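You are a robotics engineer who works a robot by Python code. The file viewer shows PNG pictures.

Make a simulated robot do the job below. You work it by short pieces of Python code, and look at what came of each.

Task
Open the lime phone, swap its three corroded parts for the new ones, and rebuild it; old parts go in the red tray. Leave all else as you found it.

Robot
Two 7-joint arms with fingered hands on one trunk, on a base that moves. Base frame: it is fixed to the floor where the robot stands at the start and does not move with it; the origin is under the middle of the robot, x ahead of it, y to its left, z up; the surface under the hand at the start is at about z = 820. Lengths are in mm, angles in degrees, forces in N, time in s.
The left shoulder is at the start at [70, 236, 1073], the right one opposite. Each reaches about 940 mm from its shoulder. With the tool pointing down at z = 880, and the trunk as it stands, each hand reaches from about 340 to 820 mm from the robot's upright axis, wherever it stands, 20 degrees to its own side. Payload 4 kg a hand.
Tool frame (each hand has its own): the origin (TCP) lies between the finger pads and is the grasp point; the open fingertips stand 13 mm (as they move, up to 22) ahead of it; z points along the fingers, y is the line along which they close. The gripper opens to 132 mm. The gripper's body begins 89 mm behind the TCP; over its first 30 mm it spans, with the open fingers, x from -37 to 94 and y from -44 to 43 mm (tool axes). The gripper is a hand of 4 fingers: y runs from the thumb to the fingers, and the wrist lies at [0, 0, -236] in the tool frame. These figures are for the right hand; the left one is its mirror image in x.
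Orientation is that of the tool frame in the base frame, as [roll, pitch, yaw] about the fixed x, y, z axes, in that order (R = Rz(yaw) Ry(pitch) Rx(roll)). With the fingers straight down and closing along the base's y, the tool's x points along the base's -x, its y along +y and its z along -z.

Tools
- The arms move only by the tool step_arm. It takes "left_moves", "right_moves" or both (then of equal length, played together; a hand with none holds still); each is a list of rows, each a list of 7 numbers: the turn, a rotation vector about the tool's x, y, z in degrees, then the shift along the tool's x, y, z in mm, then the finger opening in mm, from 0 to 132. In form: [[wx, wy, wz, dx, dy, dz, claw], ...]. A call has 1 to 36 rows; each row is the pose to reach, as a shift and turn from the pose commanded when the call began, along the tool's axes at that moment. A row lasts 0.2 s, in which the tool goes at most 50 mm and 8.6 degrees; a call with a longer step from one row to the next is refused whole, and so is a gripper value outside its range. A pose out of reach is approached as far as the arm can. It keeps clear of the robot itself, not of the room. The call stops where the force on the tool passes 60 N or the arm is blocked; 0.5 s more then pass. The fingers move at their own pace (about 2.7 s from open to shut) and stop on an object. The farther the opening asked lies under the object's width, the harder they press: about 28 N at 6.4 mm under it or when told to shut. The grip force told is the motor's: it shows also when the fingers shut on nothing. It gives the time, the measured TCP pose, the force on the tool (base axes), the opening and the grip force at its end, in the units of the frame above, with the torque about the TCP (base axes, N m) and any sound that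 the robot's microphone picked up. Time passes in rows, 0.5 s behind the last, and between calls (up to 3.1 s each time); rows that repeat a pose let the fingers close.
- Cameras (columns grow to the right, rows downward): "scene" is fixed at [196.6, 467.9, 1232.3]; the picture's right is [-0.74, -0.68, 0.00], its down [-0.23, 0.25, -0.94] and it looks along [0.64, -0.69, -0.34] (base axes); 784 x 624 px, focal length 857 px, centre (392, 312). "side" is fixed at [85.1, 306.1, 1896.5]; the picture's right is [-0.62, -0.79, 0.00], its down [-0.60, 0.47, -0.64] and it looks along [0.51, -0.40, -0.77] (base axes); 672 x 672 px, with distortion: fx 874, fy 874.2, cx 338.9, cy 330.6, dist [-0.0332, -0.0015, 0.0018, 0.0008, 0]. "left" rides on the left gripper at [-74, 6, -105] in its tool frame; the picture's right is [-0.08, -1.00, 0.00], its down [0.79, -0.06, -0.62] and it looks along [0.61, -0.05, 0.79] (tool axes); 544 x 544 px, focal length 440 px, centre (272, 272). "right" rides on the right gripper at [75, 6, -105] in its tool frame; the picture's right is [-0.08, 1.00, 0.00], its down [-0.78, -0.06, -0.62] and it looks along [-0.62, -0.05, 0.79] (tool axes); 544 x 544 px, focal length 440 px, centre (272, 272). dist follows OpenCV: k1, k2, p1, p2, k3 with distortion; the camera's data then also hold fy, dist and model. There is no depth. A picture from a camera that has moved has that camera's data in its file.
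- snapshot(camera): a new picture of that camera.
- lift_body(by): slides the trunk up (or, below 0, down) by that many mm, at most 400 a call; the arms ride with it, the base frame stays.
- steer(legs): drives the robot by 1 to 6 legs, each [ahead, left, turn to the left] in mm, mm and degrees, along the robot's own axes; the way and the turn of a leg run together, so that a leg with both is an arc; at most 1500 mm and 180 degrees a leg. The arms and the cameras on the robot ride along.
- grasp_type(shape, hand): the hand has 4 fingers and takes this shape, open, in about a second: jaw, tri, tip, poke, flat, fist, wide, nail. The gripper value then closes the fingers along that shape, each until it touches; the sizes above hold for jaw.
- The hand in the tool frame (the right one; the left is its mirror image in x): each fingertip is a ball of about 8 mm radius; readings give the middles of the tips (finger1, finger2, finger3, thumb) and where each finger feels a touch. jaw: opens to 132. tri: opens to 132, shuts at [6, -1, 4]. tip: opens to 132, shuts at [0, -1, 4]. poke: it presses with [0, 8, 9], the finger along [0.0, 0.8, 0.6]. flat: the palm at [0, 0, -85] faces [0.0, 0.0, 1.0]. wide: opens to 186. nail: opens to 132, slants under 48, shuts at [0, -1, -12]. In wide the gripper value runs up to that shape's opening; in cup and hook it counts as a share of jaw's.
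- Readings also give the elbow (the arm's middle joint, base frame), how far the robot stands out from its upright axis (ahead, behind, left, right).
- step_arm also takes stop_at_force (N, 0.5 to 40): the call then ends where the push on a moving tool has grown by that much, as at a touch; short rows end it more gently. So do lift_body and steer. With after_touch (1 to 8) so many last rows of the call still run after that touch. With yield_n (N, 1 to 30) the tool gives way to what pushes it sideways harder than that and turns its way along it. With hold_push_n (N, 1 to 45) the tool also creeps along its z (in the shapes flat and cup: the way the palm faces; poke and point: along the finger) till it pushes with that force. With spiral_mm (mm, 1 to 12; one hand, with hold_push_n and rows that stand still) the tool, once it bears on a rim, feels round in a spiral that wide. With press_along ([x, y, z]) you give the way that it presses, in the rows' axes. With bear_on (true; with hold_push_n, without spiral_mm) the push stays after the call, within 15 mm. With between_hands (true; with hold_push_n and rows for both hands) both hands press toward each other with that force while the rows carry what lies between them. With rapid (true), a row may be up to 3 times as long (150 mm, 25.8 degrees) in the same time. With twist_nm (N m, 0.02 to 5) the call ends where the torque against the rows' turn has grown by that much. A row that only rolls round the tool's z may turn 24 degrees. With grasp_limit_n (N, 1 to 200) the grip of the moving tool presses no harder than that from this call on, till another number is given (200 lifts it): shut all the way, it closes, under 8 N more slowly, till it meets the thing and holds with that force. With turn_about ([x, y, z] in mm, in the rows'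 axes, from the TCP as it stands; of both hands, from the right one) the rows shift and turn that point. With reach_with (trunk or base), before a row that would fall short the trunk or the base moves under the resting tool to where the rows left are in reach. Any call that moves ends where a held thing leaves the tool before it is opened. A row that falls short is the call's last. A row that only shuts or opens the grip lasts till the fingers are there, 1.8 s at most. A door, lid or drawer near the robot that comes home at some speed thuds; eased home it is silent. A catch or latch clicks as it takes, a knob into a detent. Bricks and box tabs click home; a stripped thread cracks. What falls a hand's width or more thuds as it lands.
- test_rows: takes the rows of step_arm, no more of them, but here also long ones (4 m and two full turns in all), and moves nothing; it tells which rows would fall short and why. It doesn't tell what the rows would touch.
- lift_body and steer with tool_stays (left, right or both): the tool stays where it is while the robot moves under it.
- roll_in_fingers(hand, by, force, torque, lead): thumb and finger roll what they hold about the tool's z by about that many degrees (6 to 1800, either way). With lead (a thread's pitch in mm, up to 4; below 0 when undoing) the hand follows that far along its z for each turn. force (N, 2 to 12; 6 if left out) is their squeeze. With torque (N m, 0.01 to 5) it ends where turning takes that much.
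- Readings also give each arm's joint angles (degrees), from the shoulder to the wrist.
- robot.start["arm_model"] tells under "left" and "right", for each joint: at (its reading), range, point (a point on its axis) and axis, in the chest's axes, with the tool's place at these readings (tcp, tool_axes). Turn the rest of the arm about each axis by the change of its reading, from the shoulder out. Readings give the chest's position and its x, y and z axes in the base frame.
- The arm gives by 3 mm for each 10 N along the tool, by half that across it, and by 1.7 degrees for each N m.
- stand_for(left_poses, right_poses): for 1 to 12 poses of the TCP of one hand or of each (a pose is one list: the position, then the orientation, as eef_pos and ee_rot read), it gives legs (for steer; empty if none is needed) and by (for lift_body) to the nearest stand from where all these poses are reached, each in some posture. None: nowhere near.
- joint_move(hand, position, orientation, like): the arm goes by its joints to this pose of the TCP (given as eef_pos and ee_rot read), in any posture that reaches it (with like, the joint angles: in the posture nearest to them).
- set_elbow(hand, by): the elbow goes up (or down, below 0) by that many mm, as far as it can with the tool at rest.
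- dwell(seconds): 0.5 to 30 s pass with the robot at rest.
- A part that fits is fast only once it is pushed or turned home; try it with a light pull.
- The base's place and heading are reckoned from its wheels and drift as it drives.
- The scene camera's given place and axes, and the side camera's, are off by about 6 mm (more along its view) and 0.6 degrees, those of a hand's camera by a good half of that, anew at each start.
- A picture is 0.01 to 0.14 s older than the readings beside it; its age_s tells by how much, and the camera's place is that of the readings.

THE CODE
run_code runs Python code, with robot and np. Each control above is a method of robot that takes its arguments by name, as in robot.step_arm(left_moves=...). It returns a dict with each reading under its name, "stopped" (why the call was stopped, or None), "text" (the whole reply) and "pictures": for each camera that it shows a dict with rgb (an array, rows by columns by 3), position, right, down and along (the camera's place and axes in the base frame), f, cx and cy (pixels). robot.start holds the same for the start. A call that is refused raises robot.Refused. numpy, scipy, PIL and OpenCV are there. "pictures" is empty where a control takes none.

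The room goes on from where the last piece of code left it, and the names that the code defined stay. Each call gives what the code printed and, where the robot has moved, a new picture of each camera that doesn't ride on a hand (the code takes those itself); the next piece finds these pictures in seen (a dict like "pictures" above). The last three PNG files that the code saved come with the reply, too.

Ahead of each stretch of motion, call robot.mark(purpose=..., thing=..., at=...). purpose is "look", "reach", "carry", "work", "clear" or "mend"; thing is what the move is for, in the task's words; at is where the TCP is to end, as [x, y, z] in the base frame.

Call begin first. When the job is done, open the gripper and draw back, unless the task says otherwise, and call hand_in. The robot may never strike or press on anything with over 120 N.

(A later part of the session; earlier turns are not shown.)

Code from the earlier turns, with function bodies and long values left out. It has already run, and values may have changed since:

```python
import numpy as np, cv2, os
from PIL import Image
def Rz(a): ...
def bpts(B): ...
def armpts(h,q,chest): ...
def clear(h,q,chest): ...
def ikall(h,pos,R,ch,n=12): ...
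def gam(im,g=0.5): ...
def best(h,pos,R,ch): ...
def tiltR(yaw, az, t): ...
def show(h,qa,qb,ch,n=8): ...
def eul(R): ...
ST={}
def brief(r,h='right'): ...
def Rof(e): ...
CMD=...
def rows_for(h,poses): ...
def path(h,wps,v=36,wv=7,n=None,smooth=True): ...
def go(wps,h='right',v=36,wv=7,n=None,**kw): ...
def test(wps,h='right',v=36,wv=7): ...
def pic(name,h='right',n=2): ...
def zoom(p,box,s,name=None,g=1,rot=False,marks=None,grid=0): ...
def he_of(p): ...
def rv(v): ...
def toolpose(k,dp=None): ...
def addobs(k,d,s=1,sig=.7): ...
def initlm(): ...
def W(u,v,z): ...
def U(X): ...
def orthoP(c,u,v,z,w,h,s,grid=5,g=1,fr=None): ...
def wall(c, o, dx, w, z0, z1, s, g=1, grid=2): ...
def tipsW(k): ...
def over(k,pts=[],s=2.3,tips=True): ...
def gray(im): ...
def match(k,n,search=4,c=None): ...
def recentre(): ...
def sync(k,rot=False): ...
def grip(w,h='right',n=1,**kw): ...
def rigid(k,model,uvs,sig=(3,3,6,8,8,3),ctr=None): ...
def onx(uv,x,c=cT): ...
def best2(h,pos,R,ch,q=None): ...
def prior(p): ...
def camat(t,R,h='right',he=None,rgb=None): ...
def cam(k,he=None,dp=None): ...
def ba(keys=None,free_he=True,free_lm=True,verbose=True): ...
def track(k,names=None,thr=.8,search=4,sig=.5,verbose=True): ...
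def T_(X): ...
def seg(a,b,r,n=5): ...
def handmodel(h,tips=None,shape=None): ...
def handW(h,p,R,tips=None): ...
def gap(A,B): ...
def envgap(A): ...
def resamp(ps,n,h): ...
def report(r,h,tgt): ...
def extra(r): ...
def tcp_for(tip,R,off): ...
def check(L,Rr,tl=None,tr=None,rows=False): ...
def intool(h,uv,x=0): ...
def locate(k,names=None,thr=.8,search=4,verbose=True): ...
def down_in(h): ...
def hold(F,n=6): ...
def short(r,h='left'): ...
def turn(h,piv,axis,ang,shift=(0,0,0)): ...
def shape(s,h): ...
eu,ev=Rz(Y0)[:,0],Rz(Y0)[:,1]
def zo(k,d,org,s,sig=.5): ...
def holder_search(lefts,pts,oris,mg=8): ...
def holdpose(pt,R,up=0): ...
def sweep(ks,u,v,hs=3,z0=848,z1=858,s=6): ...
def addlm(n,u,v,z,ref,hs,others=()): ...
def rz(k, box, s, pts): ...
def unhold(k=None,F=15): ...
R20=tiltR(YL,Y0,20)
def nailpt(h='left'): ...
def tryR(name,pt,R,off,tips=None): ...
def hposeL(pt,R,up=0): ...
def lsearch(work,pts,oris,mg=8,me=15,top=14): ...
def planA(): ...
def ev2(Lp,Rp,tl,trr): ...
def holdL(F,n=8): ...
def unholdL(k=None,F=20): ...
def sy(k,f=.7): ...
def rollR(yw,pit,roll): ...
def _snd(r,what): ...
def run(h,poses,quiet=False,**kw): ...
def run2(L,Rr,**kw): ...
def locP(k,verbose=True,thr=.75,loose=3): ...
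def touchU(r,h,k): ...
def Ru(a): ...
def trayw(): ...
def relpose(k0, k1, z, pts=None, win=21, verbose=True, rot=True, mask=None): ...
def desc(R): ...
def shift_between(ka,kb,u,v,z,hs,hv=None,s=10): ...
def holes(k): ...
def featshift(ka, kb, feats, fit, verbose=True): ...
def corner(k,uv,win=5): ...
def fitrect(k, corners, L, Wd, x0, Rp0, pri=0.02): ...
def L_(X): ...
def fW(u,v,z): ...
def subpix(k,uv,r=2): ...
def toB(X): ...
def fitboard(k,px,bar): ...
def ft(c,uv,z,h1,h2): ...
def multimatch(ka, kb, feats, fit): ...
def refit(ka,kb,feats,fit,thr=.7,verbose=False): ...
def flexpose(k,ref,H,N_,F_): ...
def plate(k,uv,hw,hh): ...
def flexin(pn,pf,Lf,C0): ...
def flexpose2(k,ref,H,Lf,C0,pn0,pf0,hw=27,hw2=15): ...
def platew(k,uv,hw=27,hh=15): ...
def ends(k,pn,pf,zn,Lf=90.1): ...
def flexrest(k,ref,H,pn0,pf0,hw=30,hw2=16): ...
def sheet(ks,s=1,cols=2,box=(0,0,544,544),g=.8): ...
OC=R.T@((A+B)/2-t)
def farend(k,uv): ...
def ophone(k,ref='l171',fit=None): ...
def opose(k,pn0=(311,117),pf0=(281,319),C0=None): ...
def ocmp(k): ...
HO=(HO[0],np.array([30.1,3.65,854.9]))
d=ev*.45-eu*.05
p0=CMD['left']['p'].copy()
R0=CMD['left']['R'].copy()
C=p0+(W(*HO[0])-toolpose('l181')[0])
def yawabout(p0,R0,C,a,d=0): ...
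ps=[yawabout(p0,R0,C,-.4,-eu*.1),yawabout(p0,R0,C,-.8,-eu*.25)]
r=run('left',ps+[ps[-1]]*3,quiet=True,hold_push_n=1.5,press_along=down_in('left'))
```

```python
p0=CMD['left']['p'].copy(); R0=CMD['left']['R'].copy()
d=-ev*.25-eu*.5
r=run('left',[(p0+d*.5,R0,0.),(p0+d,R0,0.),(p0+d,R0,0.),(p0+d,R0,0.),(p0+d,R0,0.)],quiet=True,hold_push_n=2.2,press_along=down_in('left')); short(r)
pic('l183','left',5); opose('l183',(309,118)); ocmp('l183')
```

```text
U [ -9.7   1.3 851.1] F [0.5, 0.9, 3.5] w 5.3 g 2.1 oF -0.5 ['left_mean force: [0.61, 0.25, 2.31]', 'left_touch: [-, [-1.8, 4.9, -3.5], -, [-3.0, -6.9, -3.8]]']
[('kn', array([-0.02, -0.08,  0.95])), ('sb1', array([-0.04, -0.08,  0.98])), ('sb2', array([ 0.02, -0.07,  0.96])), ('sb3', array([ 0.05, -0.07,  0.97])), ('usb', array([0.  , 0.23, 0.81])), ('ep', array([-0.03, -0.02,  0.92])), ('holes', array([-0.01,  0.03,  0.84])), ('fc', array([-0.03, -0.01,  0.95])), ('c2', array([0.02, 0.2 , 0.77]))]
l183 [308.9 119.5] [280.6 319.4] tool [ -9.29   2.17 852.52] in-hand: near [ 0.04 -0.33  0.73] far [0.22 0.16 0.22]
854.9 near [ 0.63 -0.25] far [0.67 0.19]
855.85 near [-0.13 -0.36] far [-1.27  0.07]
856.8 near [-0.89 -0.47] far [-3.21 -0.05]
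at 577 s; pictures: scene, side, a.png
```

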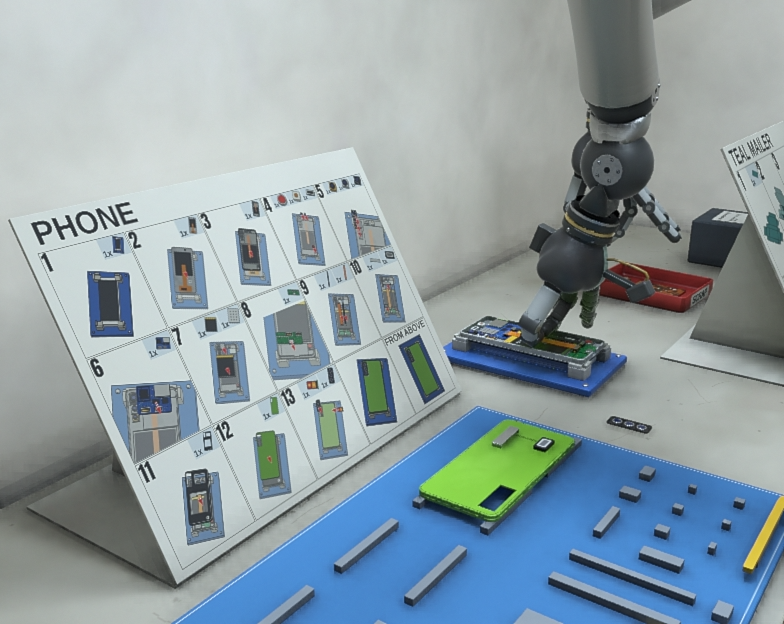

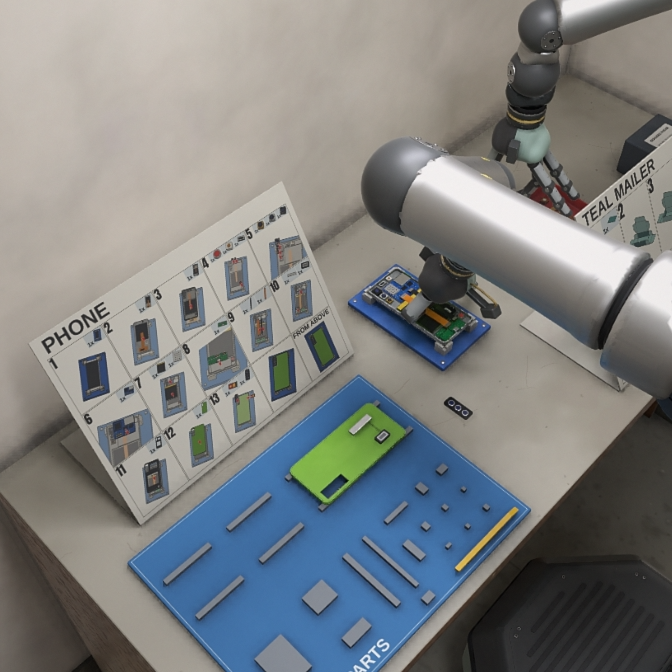

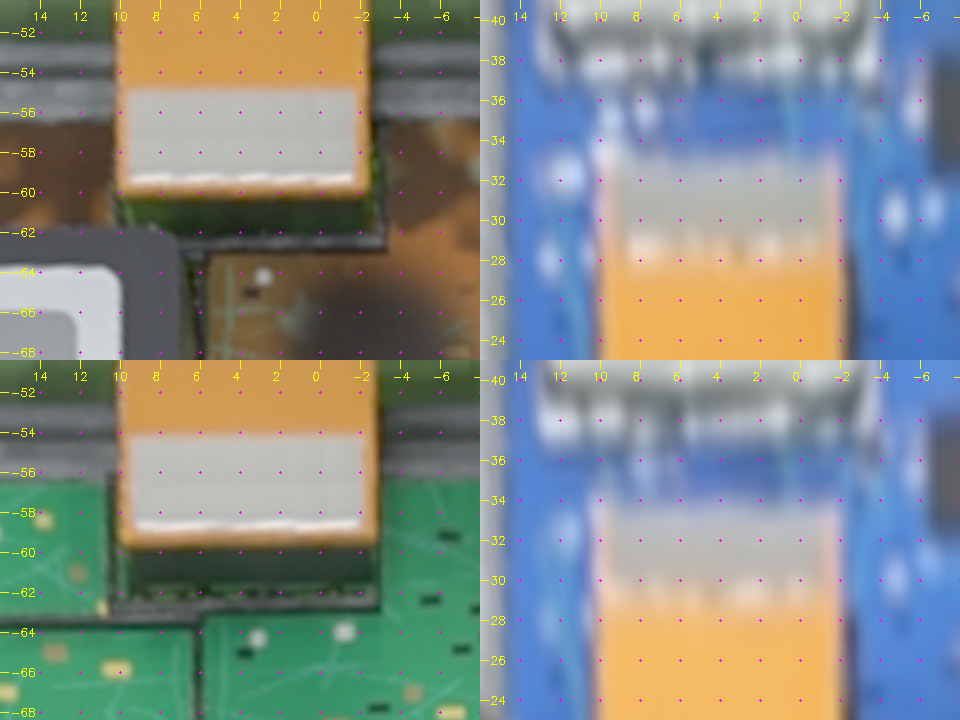

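```python
p0=CMD['left']['p'].copy(); R0=CMD['left']['R'].copy()
robot.mark(purpose='reach',thing='orange flex cable',at=(p0+[0,0,4]).round(1).tolist())
r=run('left',[(p0+[0,0,.5],R0,9.),(p0+[0,0,1],R0,9.),(p0+[0,0,5],R0,9.),(p0+[0,0,7],R0,9.),(p0+[0,0,7],R0,0.),(p0+[0,0,7],R0,0.)],quiet=True,grasp_limit_n=4); short(r)
p=pic('l184','left',5); ophone('l184'); print(U(toolpose('l184')[0])); ocmp('l184')
```

```text
U [-10.7   2.4 859. ] F [0.5, -0.5, -0.3] w 0.1 g 3.9 oF -0.2 ['left_mean force: [-0.09, 0.05, -0.41]']
[('vb', array([-0.01,  0.13,  0.78])), ('kn', array([-0.04, -0.15,  0.95])), ('sb1', array([-0.01, -0.17,  0.82])), ('sb2', array([-0.03, -0.04,  0.96])), ('sb3', array([ 0.02, -0.04,  0.97])), ('usb', array([0.03, 0.22, 0.75])), ('ep', array([-0.02, -0.04,  0.91])), ('holes', array([-0.05, -0.01,  0.76])), ('fc', array([ 0.02, -0.05,  0.92])), ('c2', array([0.05, 0.19, 0.73]))]
[ -9.4    2.54 859.47]
at 579 s; pictures: scene, side, a.png
```

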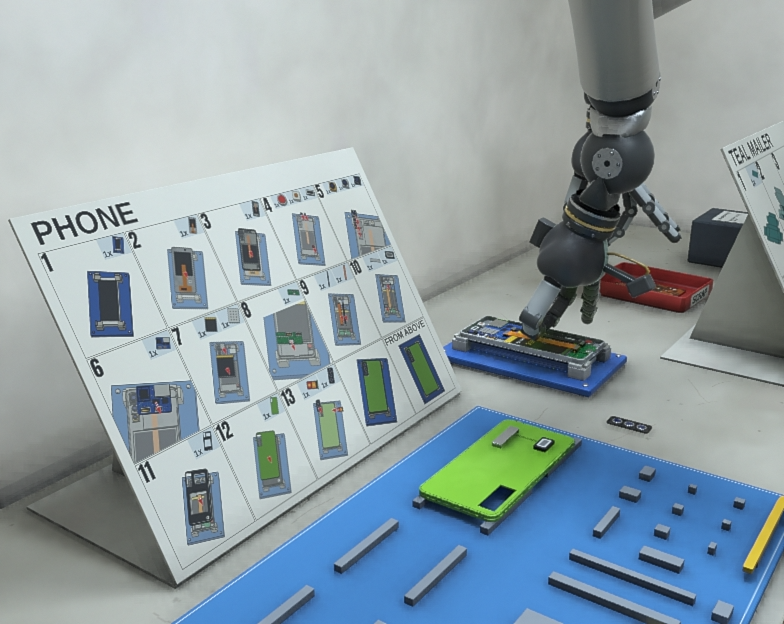

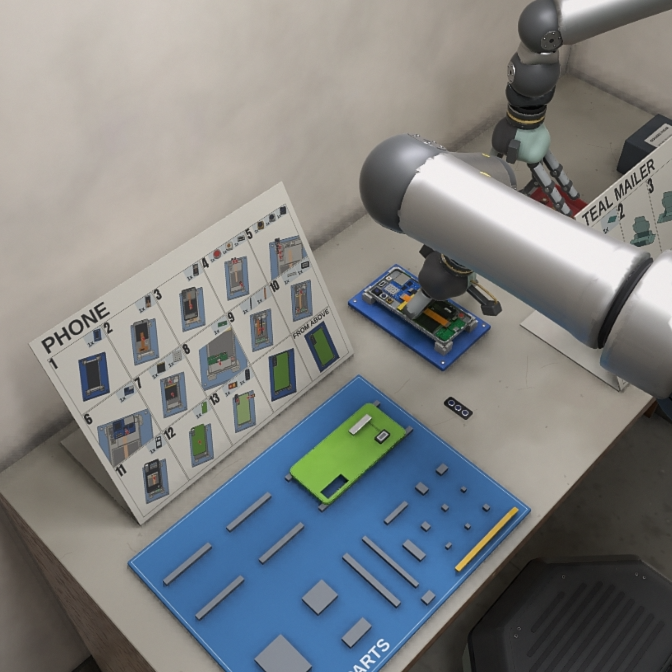

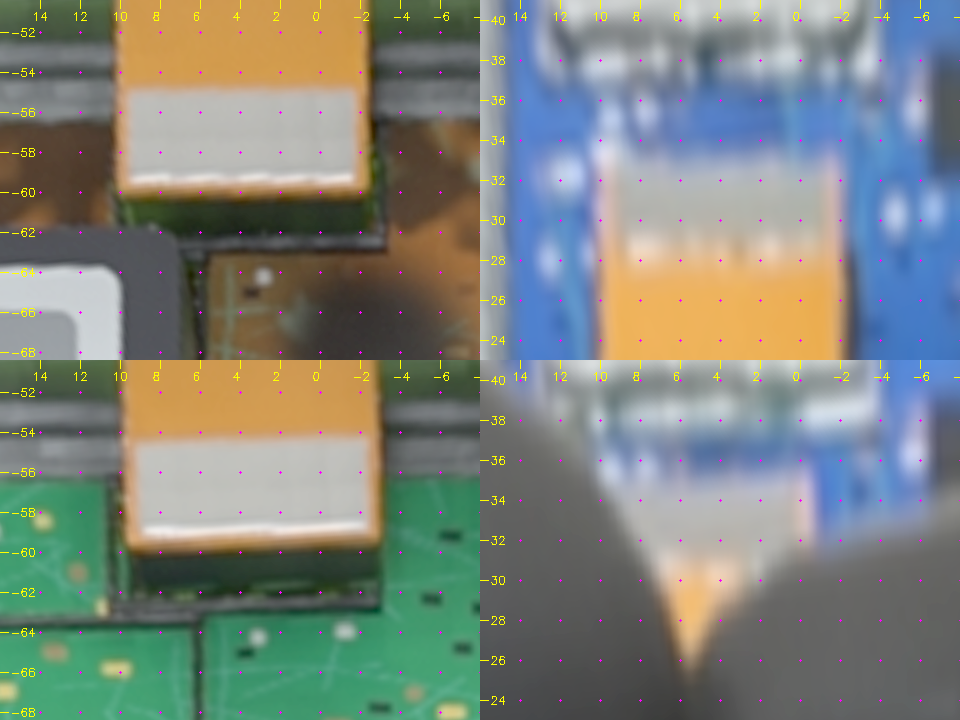

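```python
p0=CMD['left']['p'].copy(); R0=CMD['left']['R'].copy()
t1=p0+ev*.5+eu*.3+[0,0,-5.3]
robot.mark(purpose='mend',thing='orange flex cable',at=t1.round(1).tolist())
r=run('left',[(p0+ev*.5+[0,0,-.5],R0,11.),(p0+ev*.5+eu*.3+[0,0,-2],R0,11.),(p0+ev*.5+eu*.3+[0,0,-4],R0,11.),(t1,R0,11.),(t1,R0,11.)],quiet=True,grasp_limit_n=1.5); short(r)
p=pic('l185','left',5); opose('l185',(306,112),(279,318)); ocmp('l185')
Image.fromarray(zoom(p,(200,60,400,380),3,g=.7,grid=10)).save('b.png')
```

```text
U [ -9.6   3.9 853.3] F [-1.2, 0.7, -0.7] w 10.0 g 0.1 oF -0.6 []
[('kn', array([-0.03, -0.07,  0.95])), ('sb1', array([-0.03, -0.09,  0.98])), ('sb2', array([ 0.02, -0.08,  0.96])), ('sb3', array([ 0.05, -0.07,  0.96])), ('usb', array([0.  , 0.24, 0.81])), ('ep', array([-0.03, -0.02,  0.93])), ('holes', array([-0.01,  0.04,  0.73])), ('fc', array([-0.02,  0.02,  0.94])), ('c2', array([0.01, 0.18, 0.74]))]
l185 [303.8 117.1] [281.8 317.7] tool [-10.31   2.82 854.46] in-hand: near [-1.73 -0.76  3.05] far [-1.59  1.2   1.79]
854.9 near [ 0.67 -0.46] far [2.04 1.43]
855.85 near [-0.08 -0.55] far [0.12 1.31]
856.8 near [-0.83 -0.65] far [-1.8   1.19]
at 581 s; pictures: scene, side, a.png, b.png
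```

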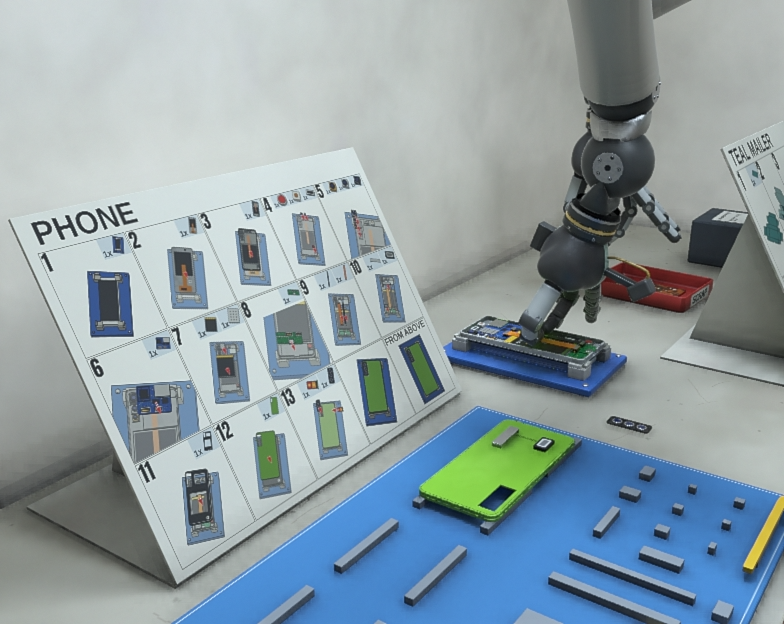

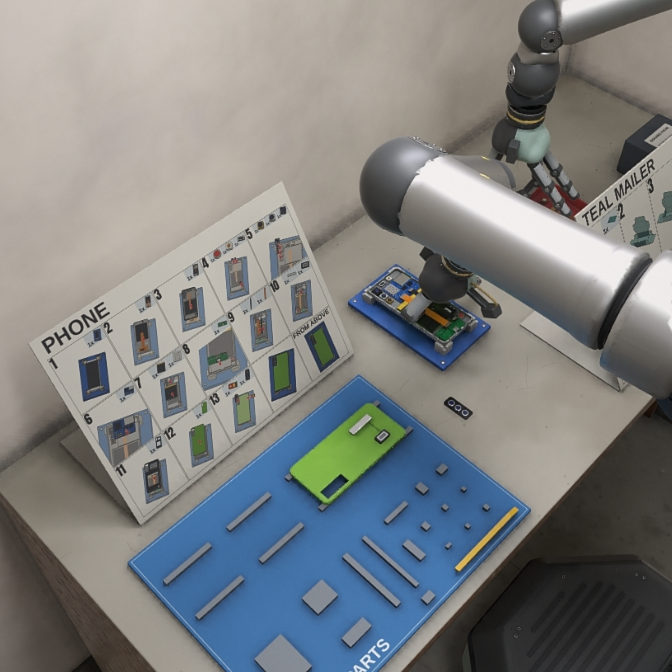

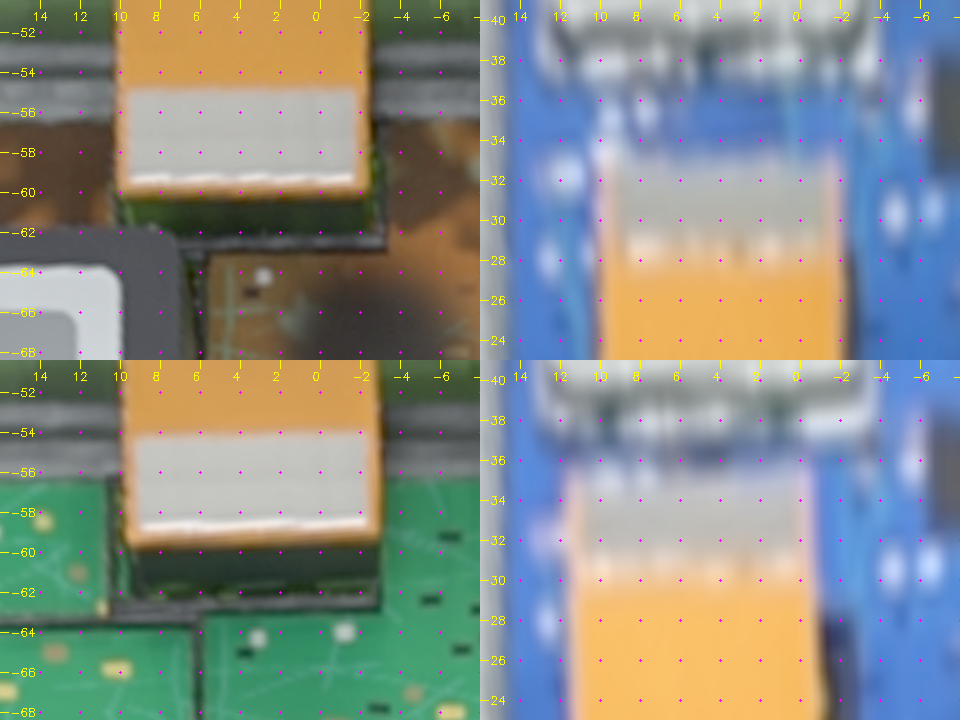

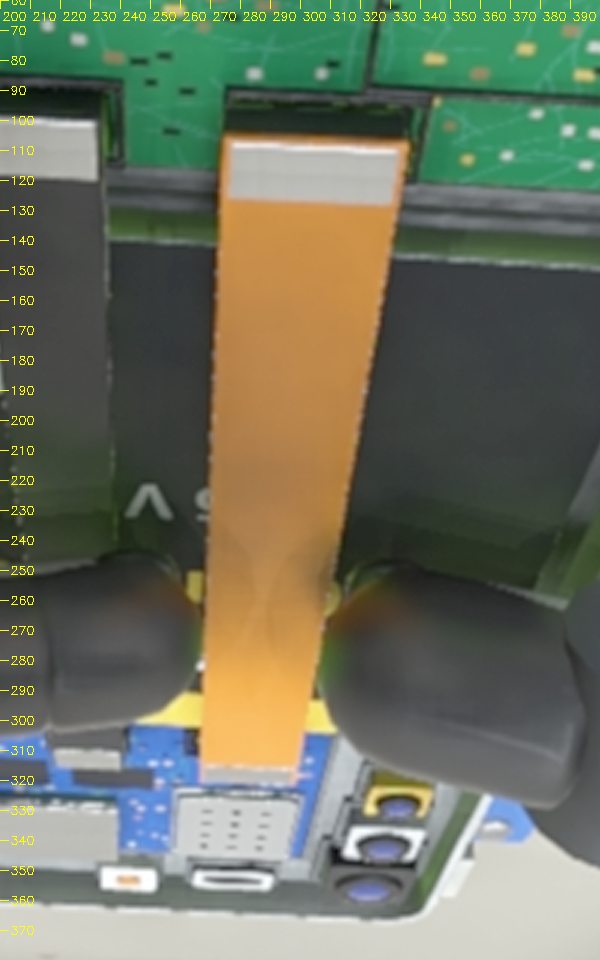

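```python
p0=CMD['left']['p'].copy()+[0,0,-.2]; R0=CMD['left']['R'].copy()
r=run('left',[(p0,R0,0.)]*4,quiet=True,grasp_limit_n=1.5); short(r)
OC2=OC+R20.T@np.array([0,0,-1.3])
p=pic('l186','left',5); opose('l186',(307,117),(281,318),OC2); ocmp('l186')
```

```text
U [ -9.1   3.8 852.9] F [0.4, 0.0, 0.0] w 6.1 g 1.1 oF -0.6 ['left_mean force: [0.41, 0.01, -0.03]', 'left_touch: [-, [-5.4, 4.6, -3.6], -, [-4.6, -7.2, -3.7]]']
[('kn', array([-0.04, -0.08,  0.95])), ('sb1', array([-0.03, -0.09,  0.98])), ('sb2', array([ 0.02, -0.07,  0.96])), ('sb3', array([ 0.05, -0.07,  0.97])), ('usb', array([-0.  ,  0.24,  0.81])), ('ep', array([-0.  , -0.  ,  0.89])), ('holes', array([-0.05,  0.01,  0.73])), ('fc', array([-0.05,  0.01,  0.93])), ('c2', array([0.05, 0.19, 0.73]))]
l186 [308.9 115.6] [280.3 320.2] tool [ -9.79   2.78 854.02] in-hand: near [ 0.57  0.46 -0.22] far [0.73 0.71 1.58]
854.9 near [0.4  0.44] far [3.99 0.9 ]
855.85 near [-0.35  0.33] far [2.03 0.79]
856.8 near [-1.09  0.22] far [0.08 0.67]
at 582 s; pictures: scene, side, a.png
```

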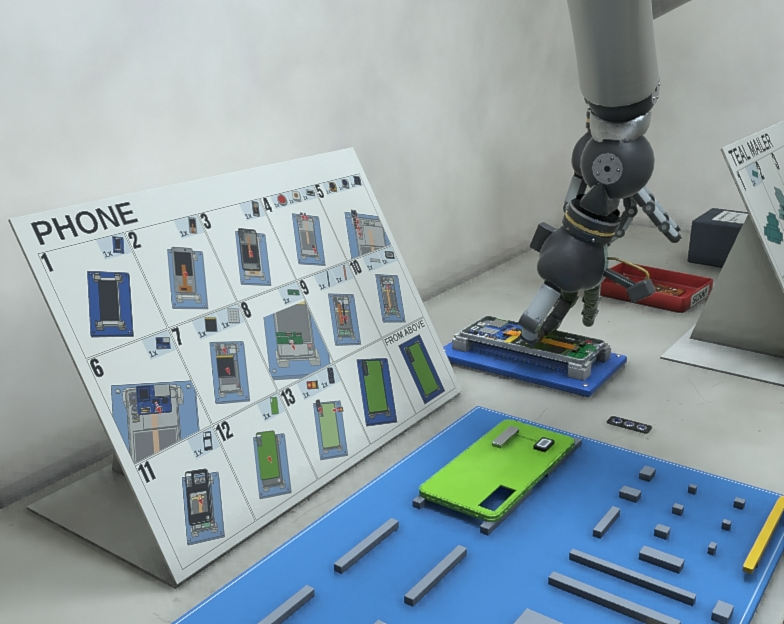

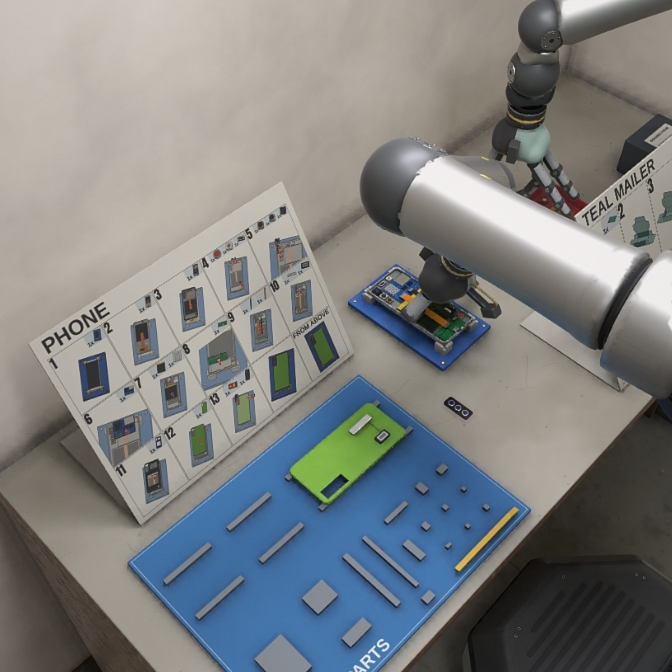

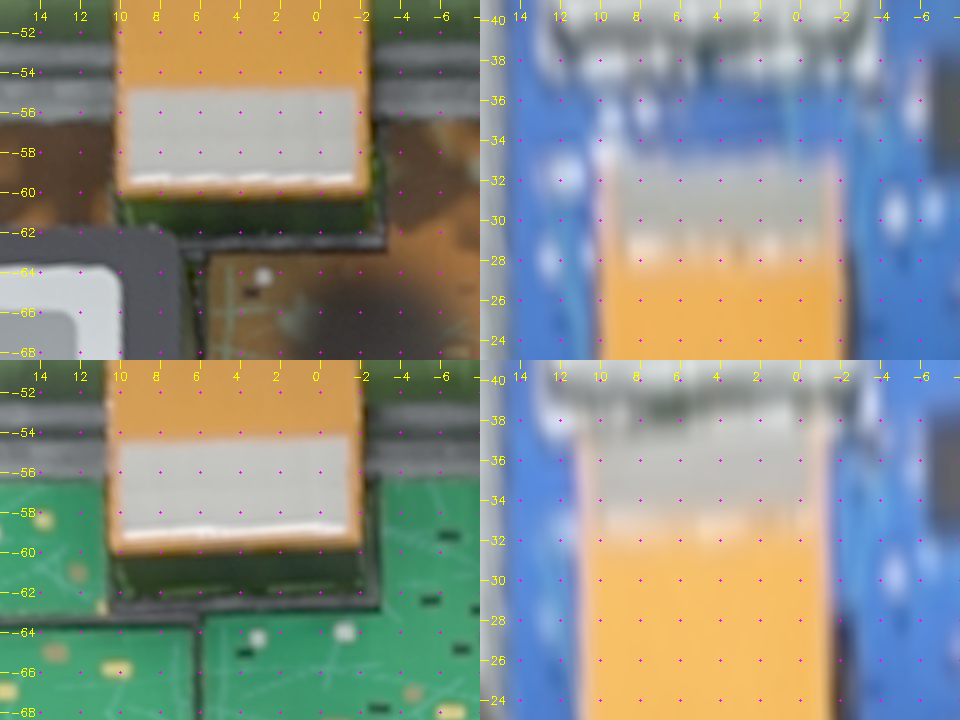

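```python
robot.mark(purpose='work',thing='orange flex cable',at=(np.array(ST['left_eef_pos'])+[0,0,-1]).round(1).tolist())
p0=CMD['left']['p'].copy(); R0=CMD['left']['R'].copy()
d=-ev*.55-eu*.05
r=run('left',[(p0+d*.6,R0,0.),(p0+d,R0,0.),(p0+d,R0,0.),(p0+d,R0,0.),(p0+d,R0,0.),(p0+d,R0,0.)],quiet=True,hold_push_n=2.2,press_along=down_in('left')); short(r)
p=pic('l187','left',5); opose('l187',(309,117),(281,319),OC2); ocmp('l187')
```

```text
U [-10.4   3.8 852.2] F [0.9, -0.4, 1.3] w 6.6 g 1.5 oF 0.5 ['left_mean force: [-0.24, 0.02, 1.62]', 'left_touch: [-, [-2.9, 5.3, -3.9], -, [-3.1, -6.6, -3.8]]']
[('kn', array([-0.02, -0.07,  0.95])), ('sb1', array([-0.02, -0.09,  0.98])), ('sb2', array([ 0.02, -0.07,  0.95])), ('sb3', array([ 0.05, -0.06,  0.97])), ('usb', array([-0.01,  0.23,  0.8 ])), ('ep', array([ 0.  , -0.04,  0.9 ])), ('holes', array([-0.05,  0.04,  0.75])), ('fc', array([-0.07, -0.03,  0.92])), ('c2', array([0.02, 0.23, 0.76]))]
l187 [313.1 122.2] [278.4 320.3] tool [ -9.86   2.56 852.64] in-hand: near [ 1.66  1.22 -1.14] far [ 1.83 -0.15 -0.27]
854.9 near [0.74 1.07] far [ 1.28 -0.18]
855.85 near [-0.02  0.95] far [-0.68 -0.28]
856.8 near [-0.78  0.82] far [-2.63 -0.39]
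at 584 s; pictures: scene, side, a.png
```

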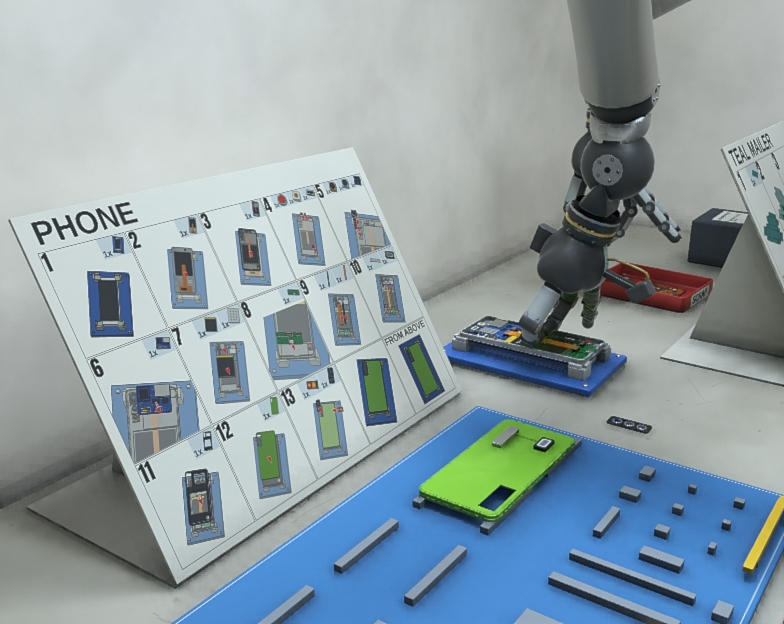

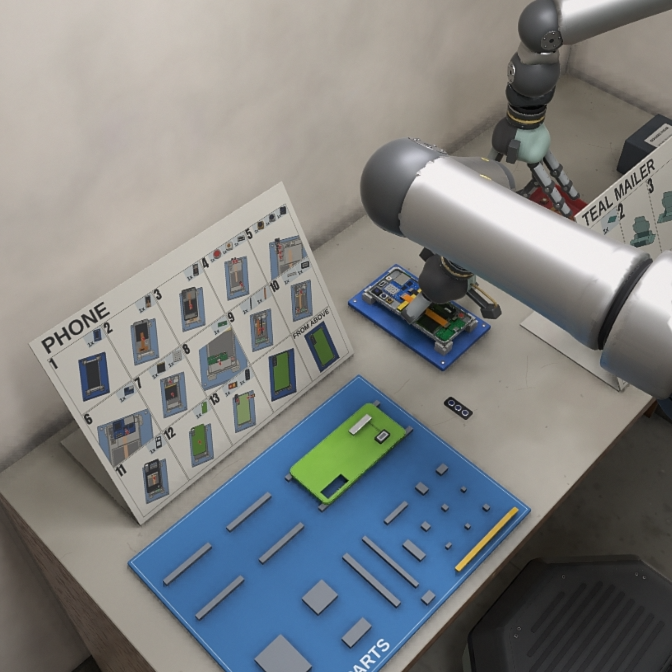

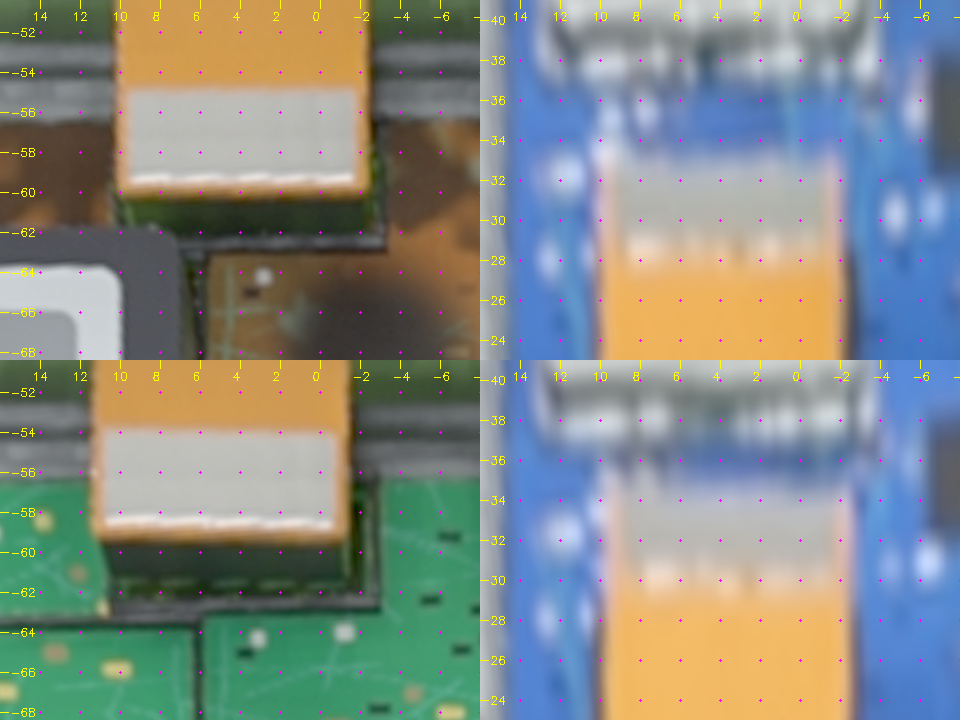

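```python
p0=CMD['left']['p'].copy(); R0=CMD['left']['R'].copy()
C=p0+(W(*HO[1])-toolpose('l187')[0])
ps=[yawabout(p0,R0,C,.35,ev*.05),yawabout(p0,R0,C,.72,ev*.15-eu*.1)]
r=run('left',ps+[ps[-1]]*3,quiet=True,hold_push_n=1.2,press_along=down_in('left')); short(r)
pic('l188','left',5); opose('l188',(311,121),(279,320)); ocmp('l188')
```

```text
U [-10.5   2.2 850.7] F [0.3, 0.0, 1.3] w 6.6 g 1.4 oF 0.0 ['left_mean force: [0.07, 0.46, 1.06]', 'left_touch: [-, [-3.4, 4.9, -4.0], -, [-3.3, -7.5, -4.9]]']
[('kn', array([-0.02, -0.08,  0.96])), ('sb1', array([-0.03, -0.08,  0.98])), ('sb2', array([ 0.02, -0.07,  0.96])), ('sb3', array([ 0.04, -0.06,  0.96])), ('usb', array([-0.  ,  0.23,  0.84])), ('ep', array([ 0.05, -0.04,  0.89])), ('holes', array([-0.01,  0.03,  0.71])), ('fc', array([-0.11,  0.02,  0.93])), ('c2', array([0.02, 0.19, 0.73]))]
l188 [315.2 123.3] [278.2 320.5] tool [ -9.9    1.94 852.65] in-hand: near [0.31 0.35 0.84] far [ 0.49 -0.55  0.39]
854.9 near [0.98 0.47] far [ 1.28 -0.5 ]
855.85 near [0.22 0.34] far [-0.67 -0.62]
856.8 near [-0.54  0.2 ] far [-2.62 -0.75]
at 585 s; pictures: scene, side, a.png
```

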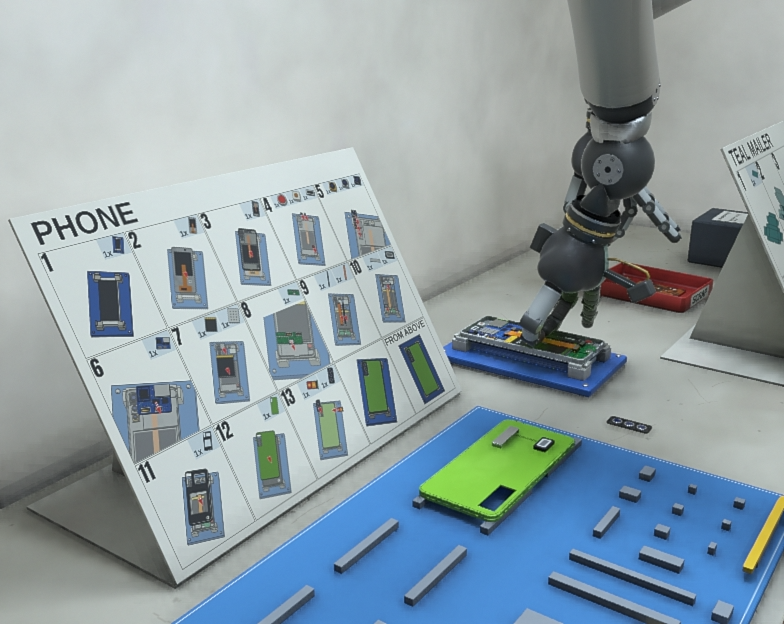

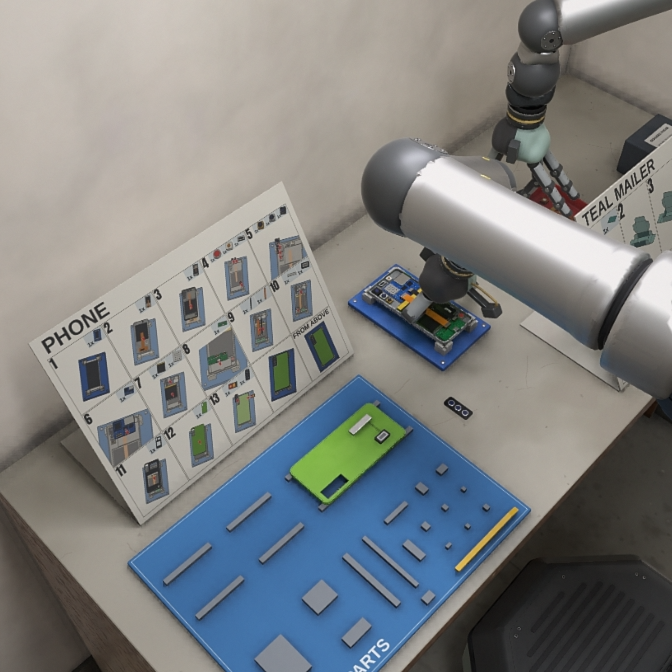

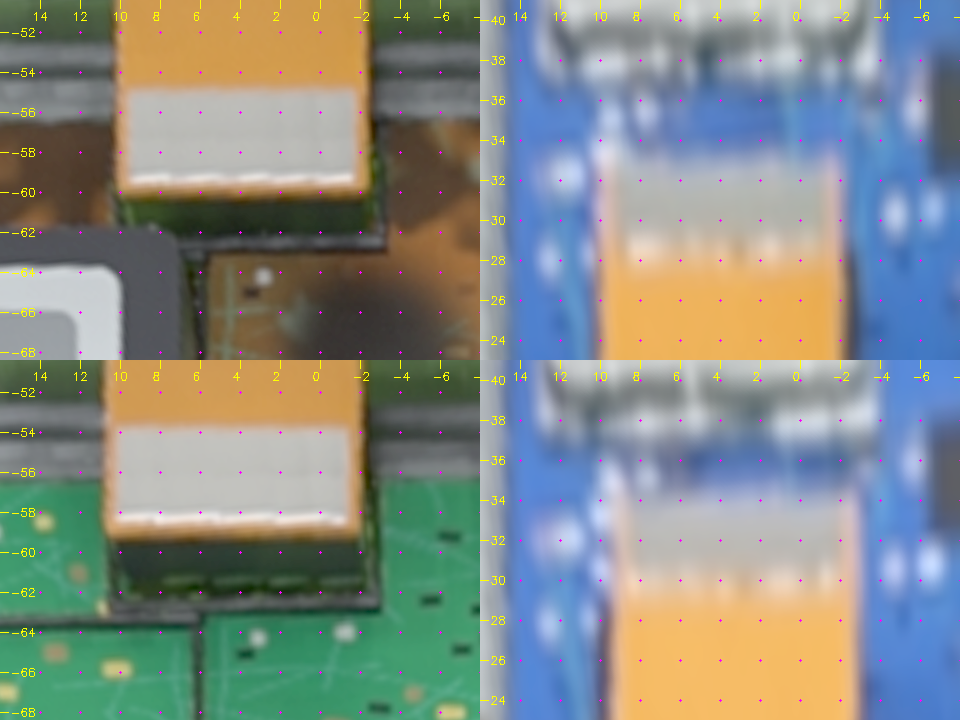

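```python
p0=CMD['left']['p'].copy(); R0=CMD['left']['R'].copy()
C=p0+(W(*(HO[0]+HO[1])/2)-toolpose('l188')[0])
ps=[yawabout(p0,R0,C,.4,ev*.1-eu*.2),yawabout(p0,R0,C,.8,ev*.25-eu*.4)]
r=run('left',ps+[ps[-1]]*3,quiet=True,hold_push_n=1.2,press_along=down_in('left')); short(r)
pic('l189','left',5); opose('l189',(315,123),(279,320)); ocmp('l189')
```

```text
U [-11.    2.6 850.7] F [-0.8, 0.1, 0.7] w 6.6 g 1.5 oF -0.2 ['left_mean force: [0.81, 0.13, 1.56]', 'left_touch: [-, [-3.3, 5.9, -4.7], -, [-3.2, -6.7, -3.9]]']
[('kn', array([-0.02, -0.06,  0.96])), ('sb1', array([-0.03, -0.06,  0.98])), ('sb2', array([ 0.02, -0.05,  0.95])), ('sb3', array([ 0.04, -0.06,  0.96])), ('usb', array([0.  , 0.18, 0.85])), ('ep', array([-0.02, -0.06,  0.93])), ('holes', array([0.01, 0.03, 0.79])), ('fc', array([0.05, 0.  , 0.93])), ('c2', array([-0.08,  0.15,  0.75]))]
l189 [315.6 123.6] [277.7 320.5] tool [-10.23   2.24 852.65] in-hand: near [0.   0.06 0.95] far [0.18 0.12 0.3 ]
854.9 near [0.76 0.21] far [0.8  0.16]
855.85 near [-0.    0.06] far [-1.14  0.01]
856.8 near [-0.76 -0.09] far [-3.08 -0.14]
at 586 s; pictures: scene, side, a.png
```

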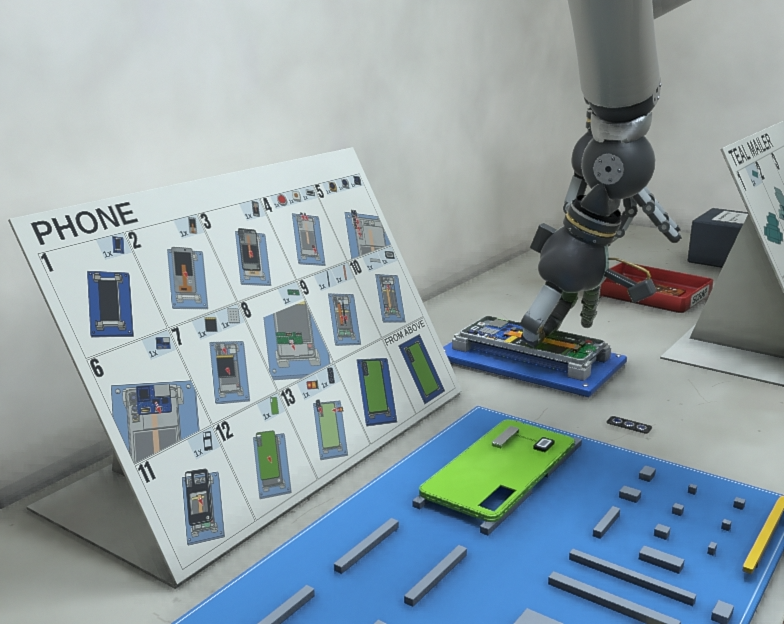

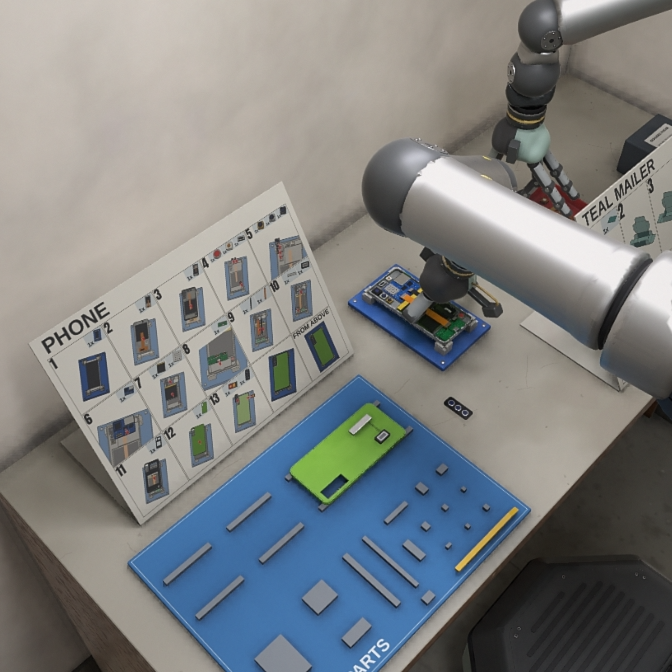

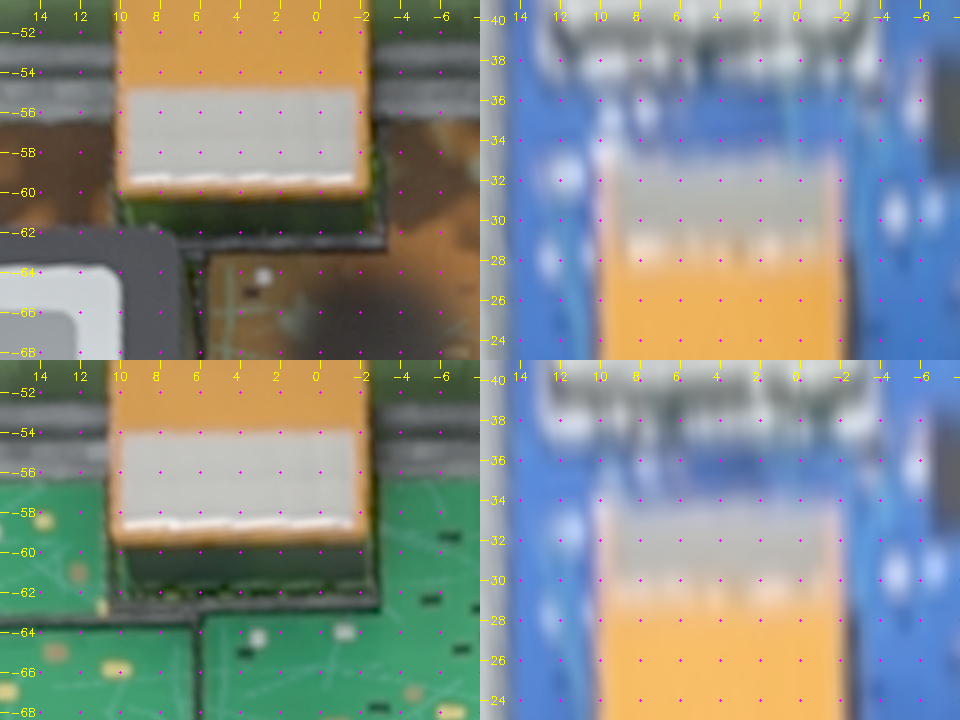

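```python
p0=CMD['left']['p'].copy(); R0=CMD['left']['R'].copy()
r=run('left',[(p0,R0,11.)]*3,quiet=True); short(r)
pic('l190','left',5); opose('l190',(315,122),(278,320)); ocmp('l190')
```

```text
U [-10.7   2.3 850.8] F [-0.3, 0.6, -0.3] w 10.1 g 0.1 oF 0.0 ['left_mean force: [-0.02, 0.18, 0.29]']
[('kn', array([-0.02, -0.06,  0.96])), ('sb1', array([-0.02, -0.07,  0.98])), ('sb2', array([ 0.02, -0.06,  0.96])), ('sb3', array([ 0.04, -0.06,  0.97])), ('usb', array([-0.  ,  0.19,  0.85])), ('ep', array([ 0.01, -0.06,  0.9 ])), ('holes', array([-0.  ,  0.05,  0.72])), ('fc', array([-0.08, -0.01,  0.93])), ('c2', array([0.01, 0.19, 0.78]))]
l190 [315.5 122.1] [278.3 321.3] tool [ -9.99   2.08 852.69] in-hand: near [ 0.16 -0.14  0.6 ] far [0.34 0.2  0.72]
854.9 near [ 0.64 -0.04] far [1.83 0.32]
855.85 near [-0.12 -0.19] far [-0.13  0.17]
856.8 near [-0.88 -0.34] far [-2.08  0.01]
at 587 s; pictures: scene, side, a.png
```

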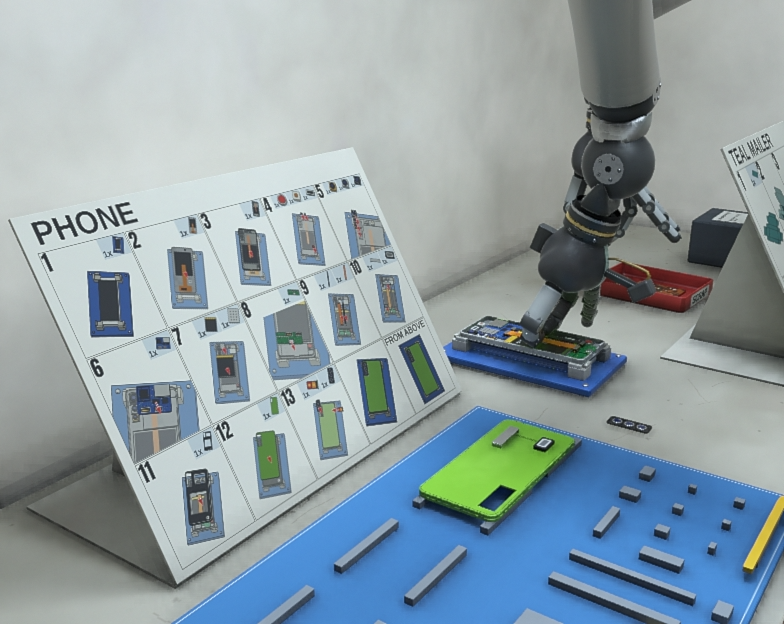

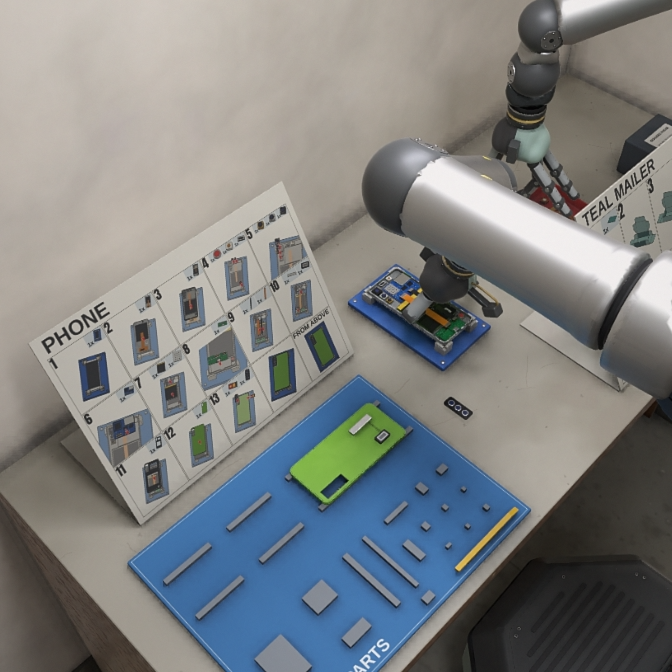

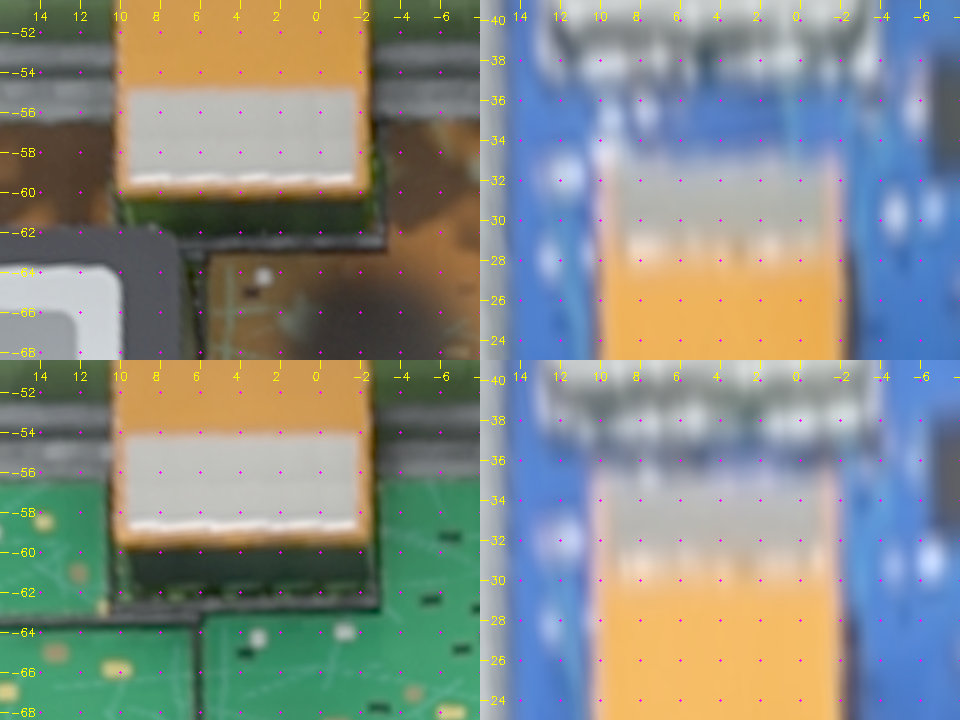

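```python
p0=CMD['left']['p'].copy(); R0=CMD['left']['R'].copy()
robot.mark(purpose='reach',thing='orange flex cable',at=(p0+[0,0,5]).round(1).tolist())
t1=p0+eu*1.0+ev*.4+[0,0,6]
r=run('left',[(p0+[0,0,2.5],R0,11.),(p0+[0,0,5.5],R0,11.),(t1,R0,11.),(t1,R0,0.),(t1,R0,0.)],quiet=True,grasp_limit_n=4); short(r)
p=pic('l191','left',5); ophone('l191'); print(U(toolpose('l191')[0])); ocmp('l191')
```

```text
U [ -9.5   2.2 858.7] F [0.7, -0.6, 0.3] w 0.1 g 4.1 oF 0.9 ['left_mean force: [-0.31, 0.01, -0.17]']
[('vb', array([-0.01,  0.1 ,  0.8 ])), ('kn', array([-0.02, -0.12,  0.95])), ('sb1', array([ 0.  , -0.13,  0.81])), ('sb2', array([-0.01, -0.02,  0.95])), ('sb3', array([ 0.03, -0.03,  0.97])), ('usb', array([0.01, 0.17, 0.81])), ('ep', array([-0.02, -0.05,  0.92])), ('holes', array([-0.05,  0.03,  0.78])), ('fc', array([ 0.05, -0.08,  0.93])), ('c2', array([-0.01,  0.16,  0.74]))]
[ -9.59   2.39 859.18]
at 589 s; pictures: scene, side, a.png
```

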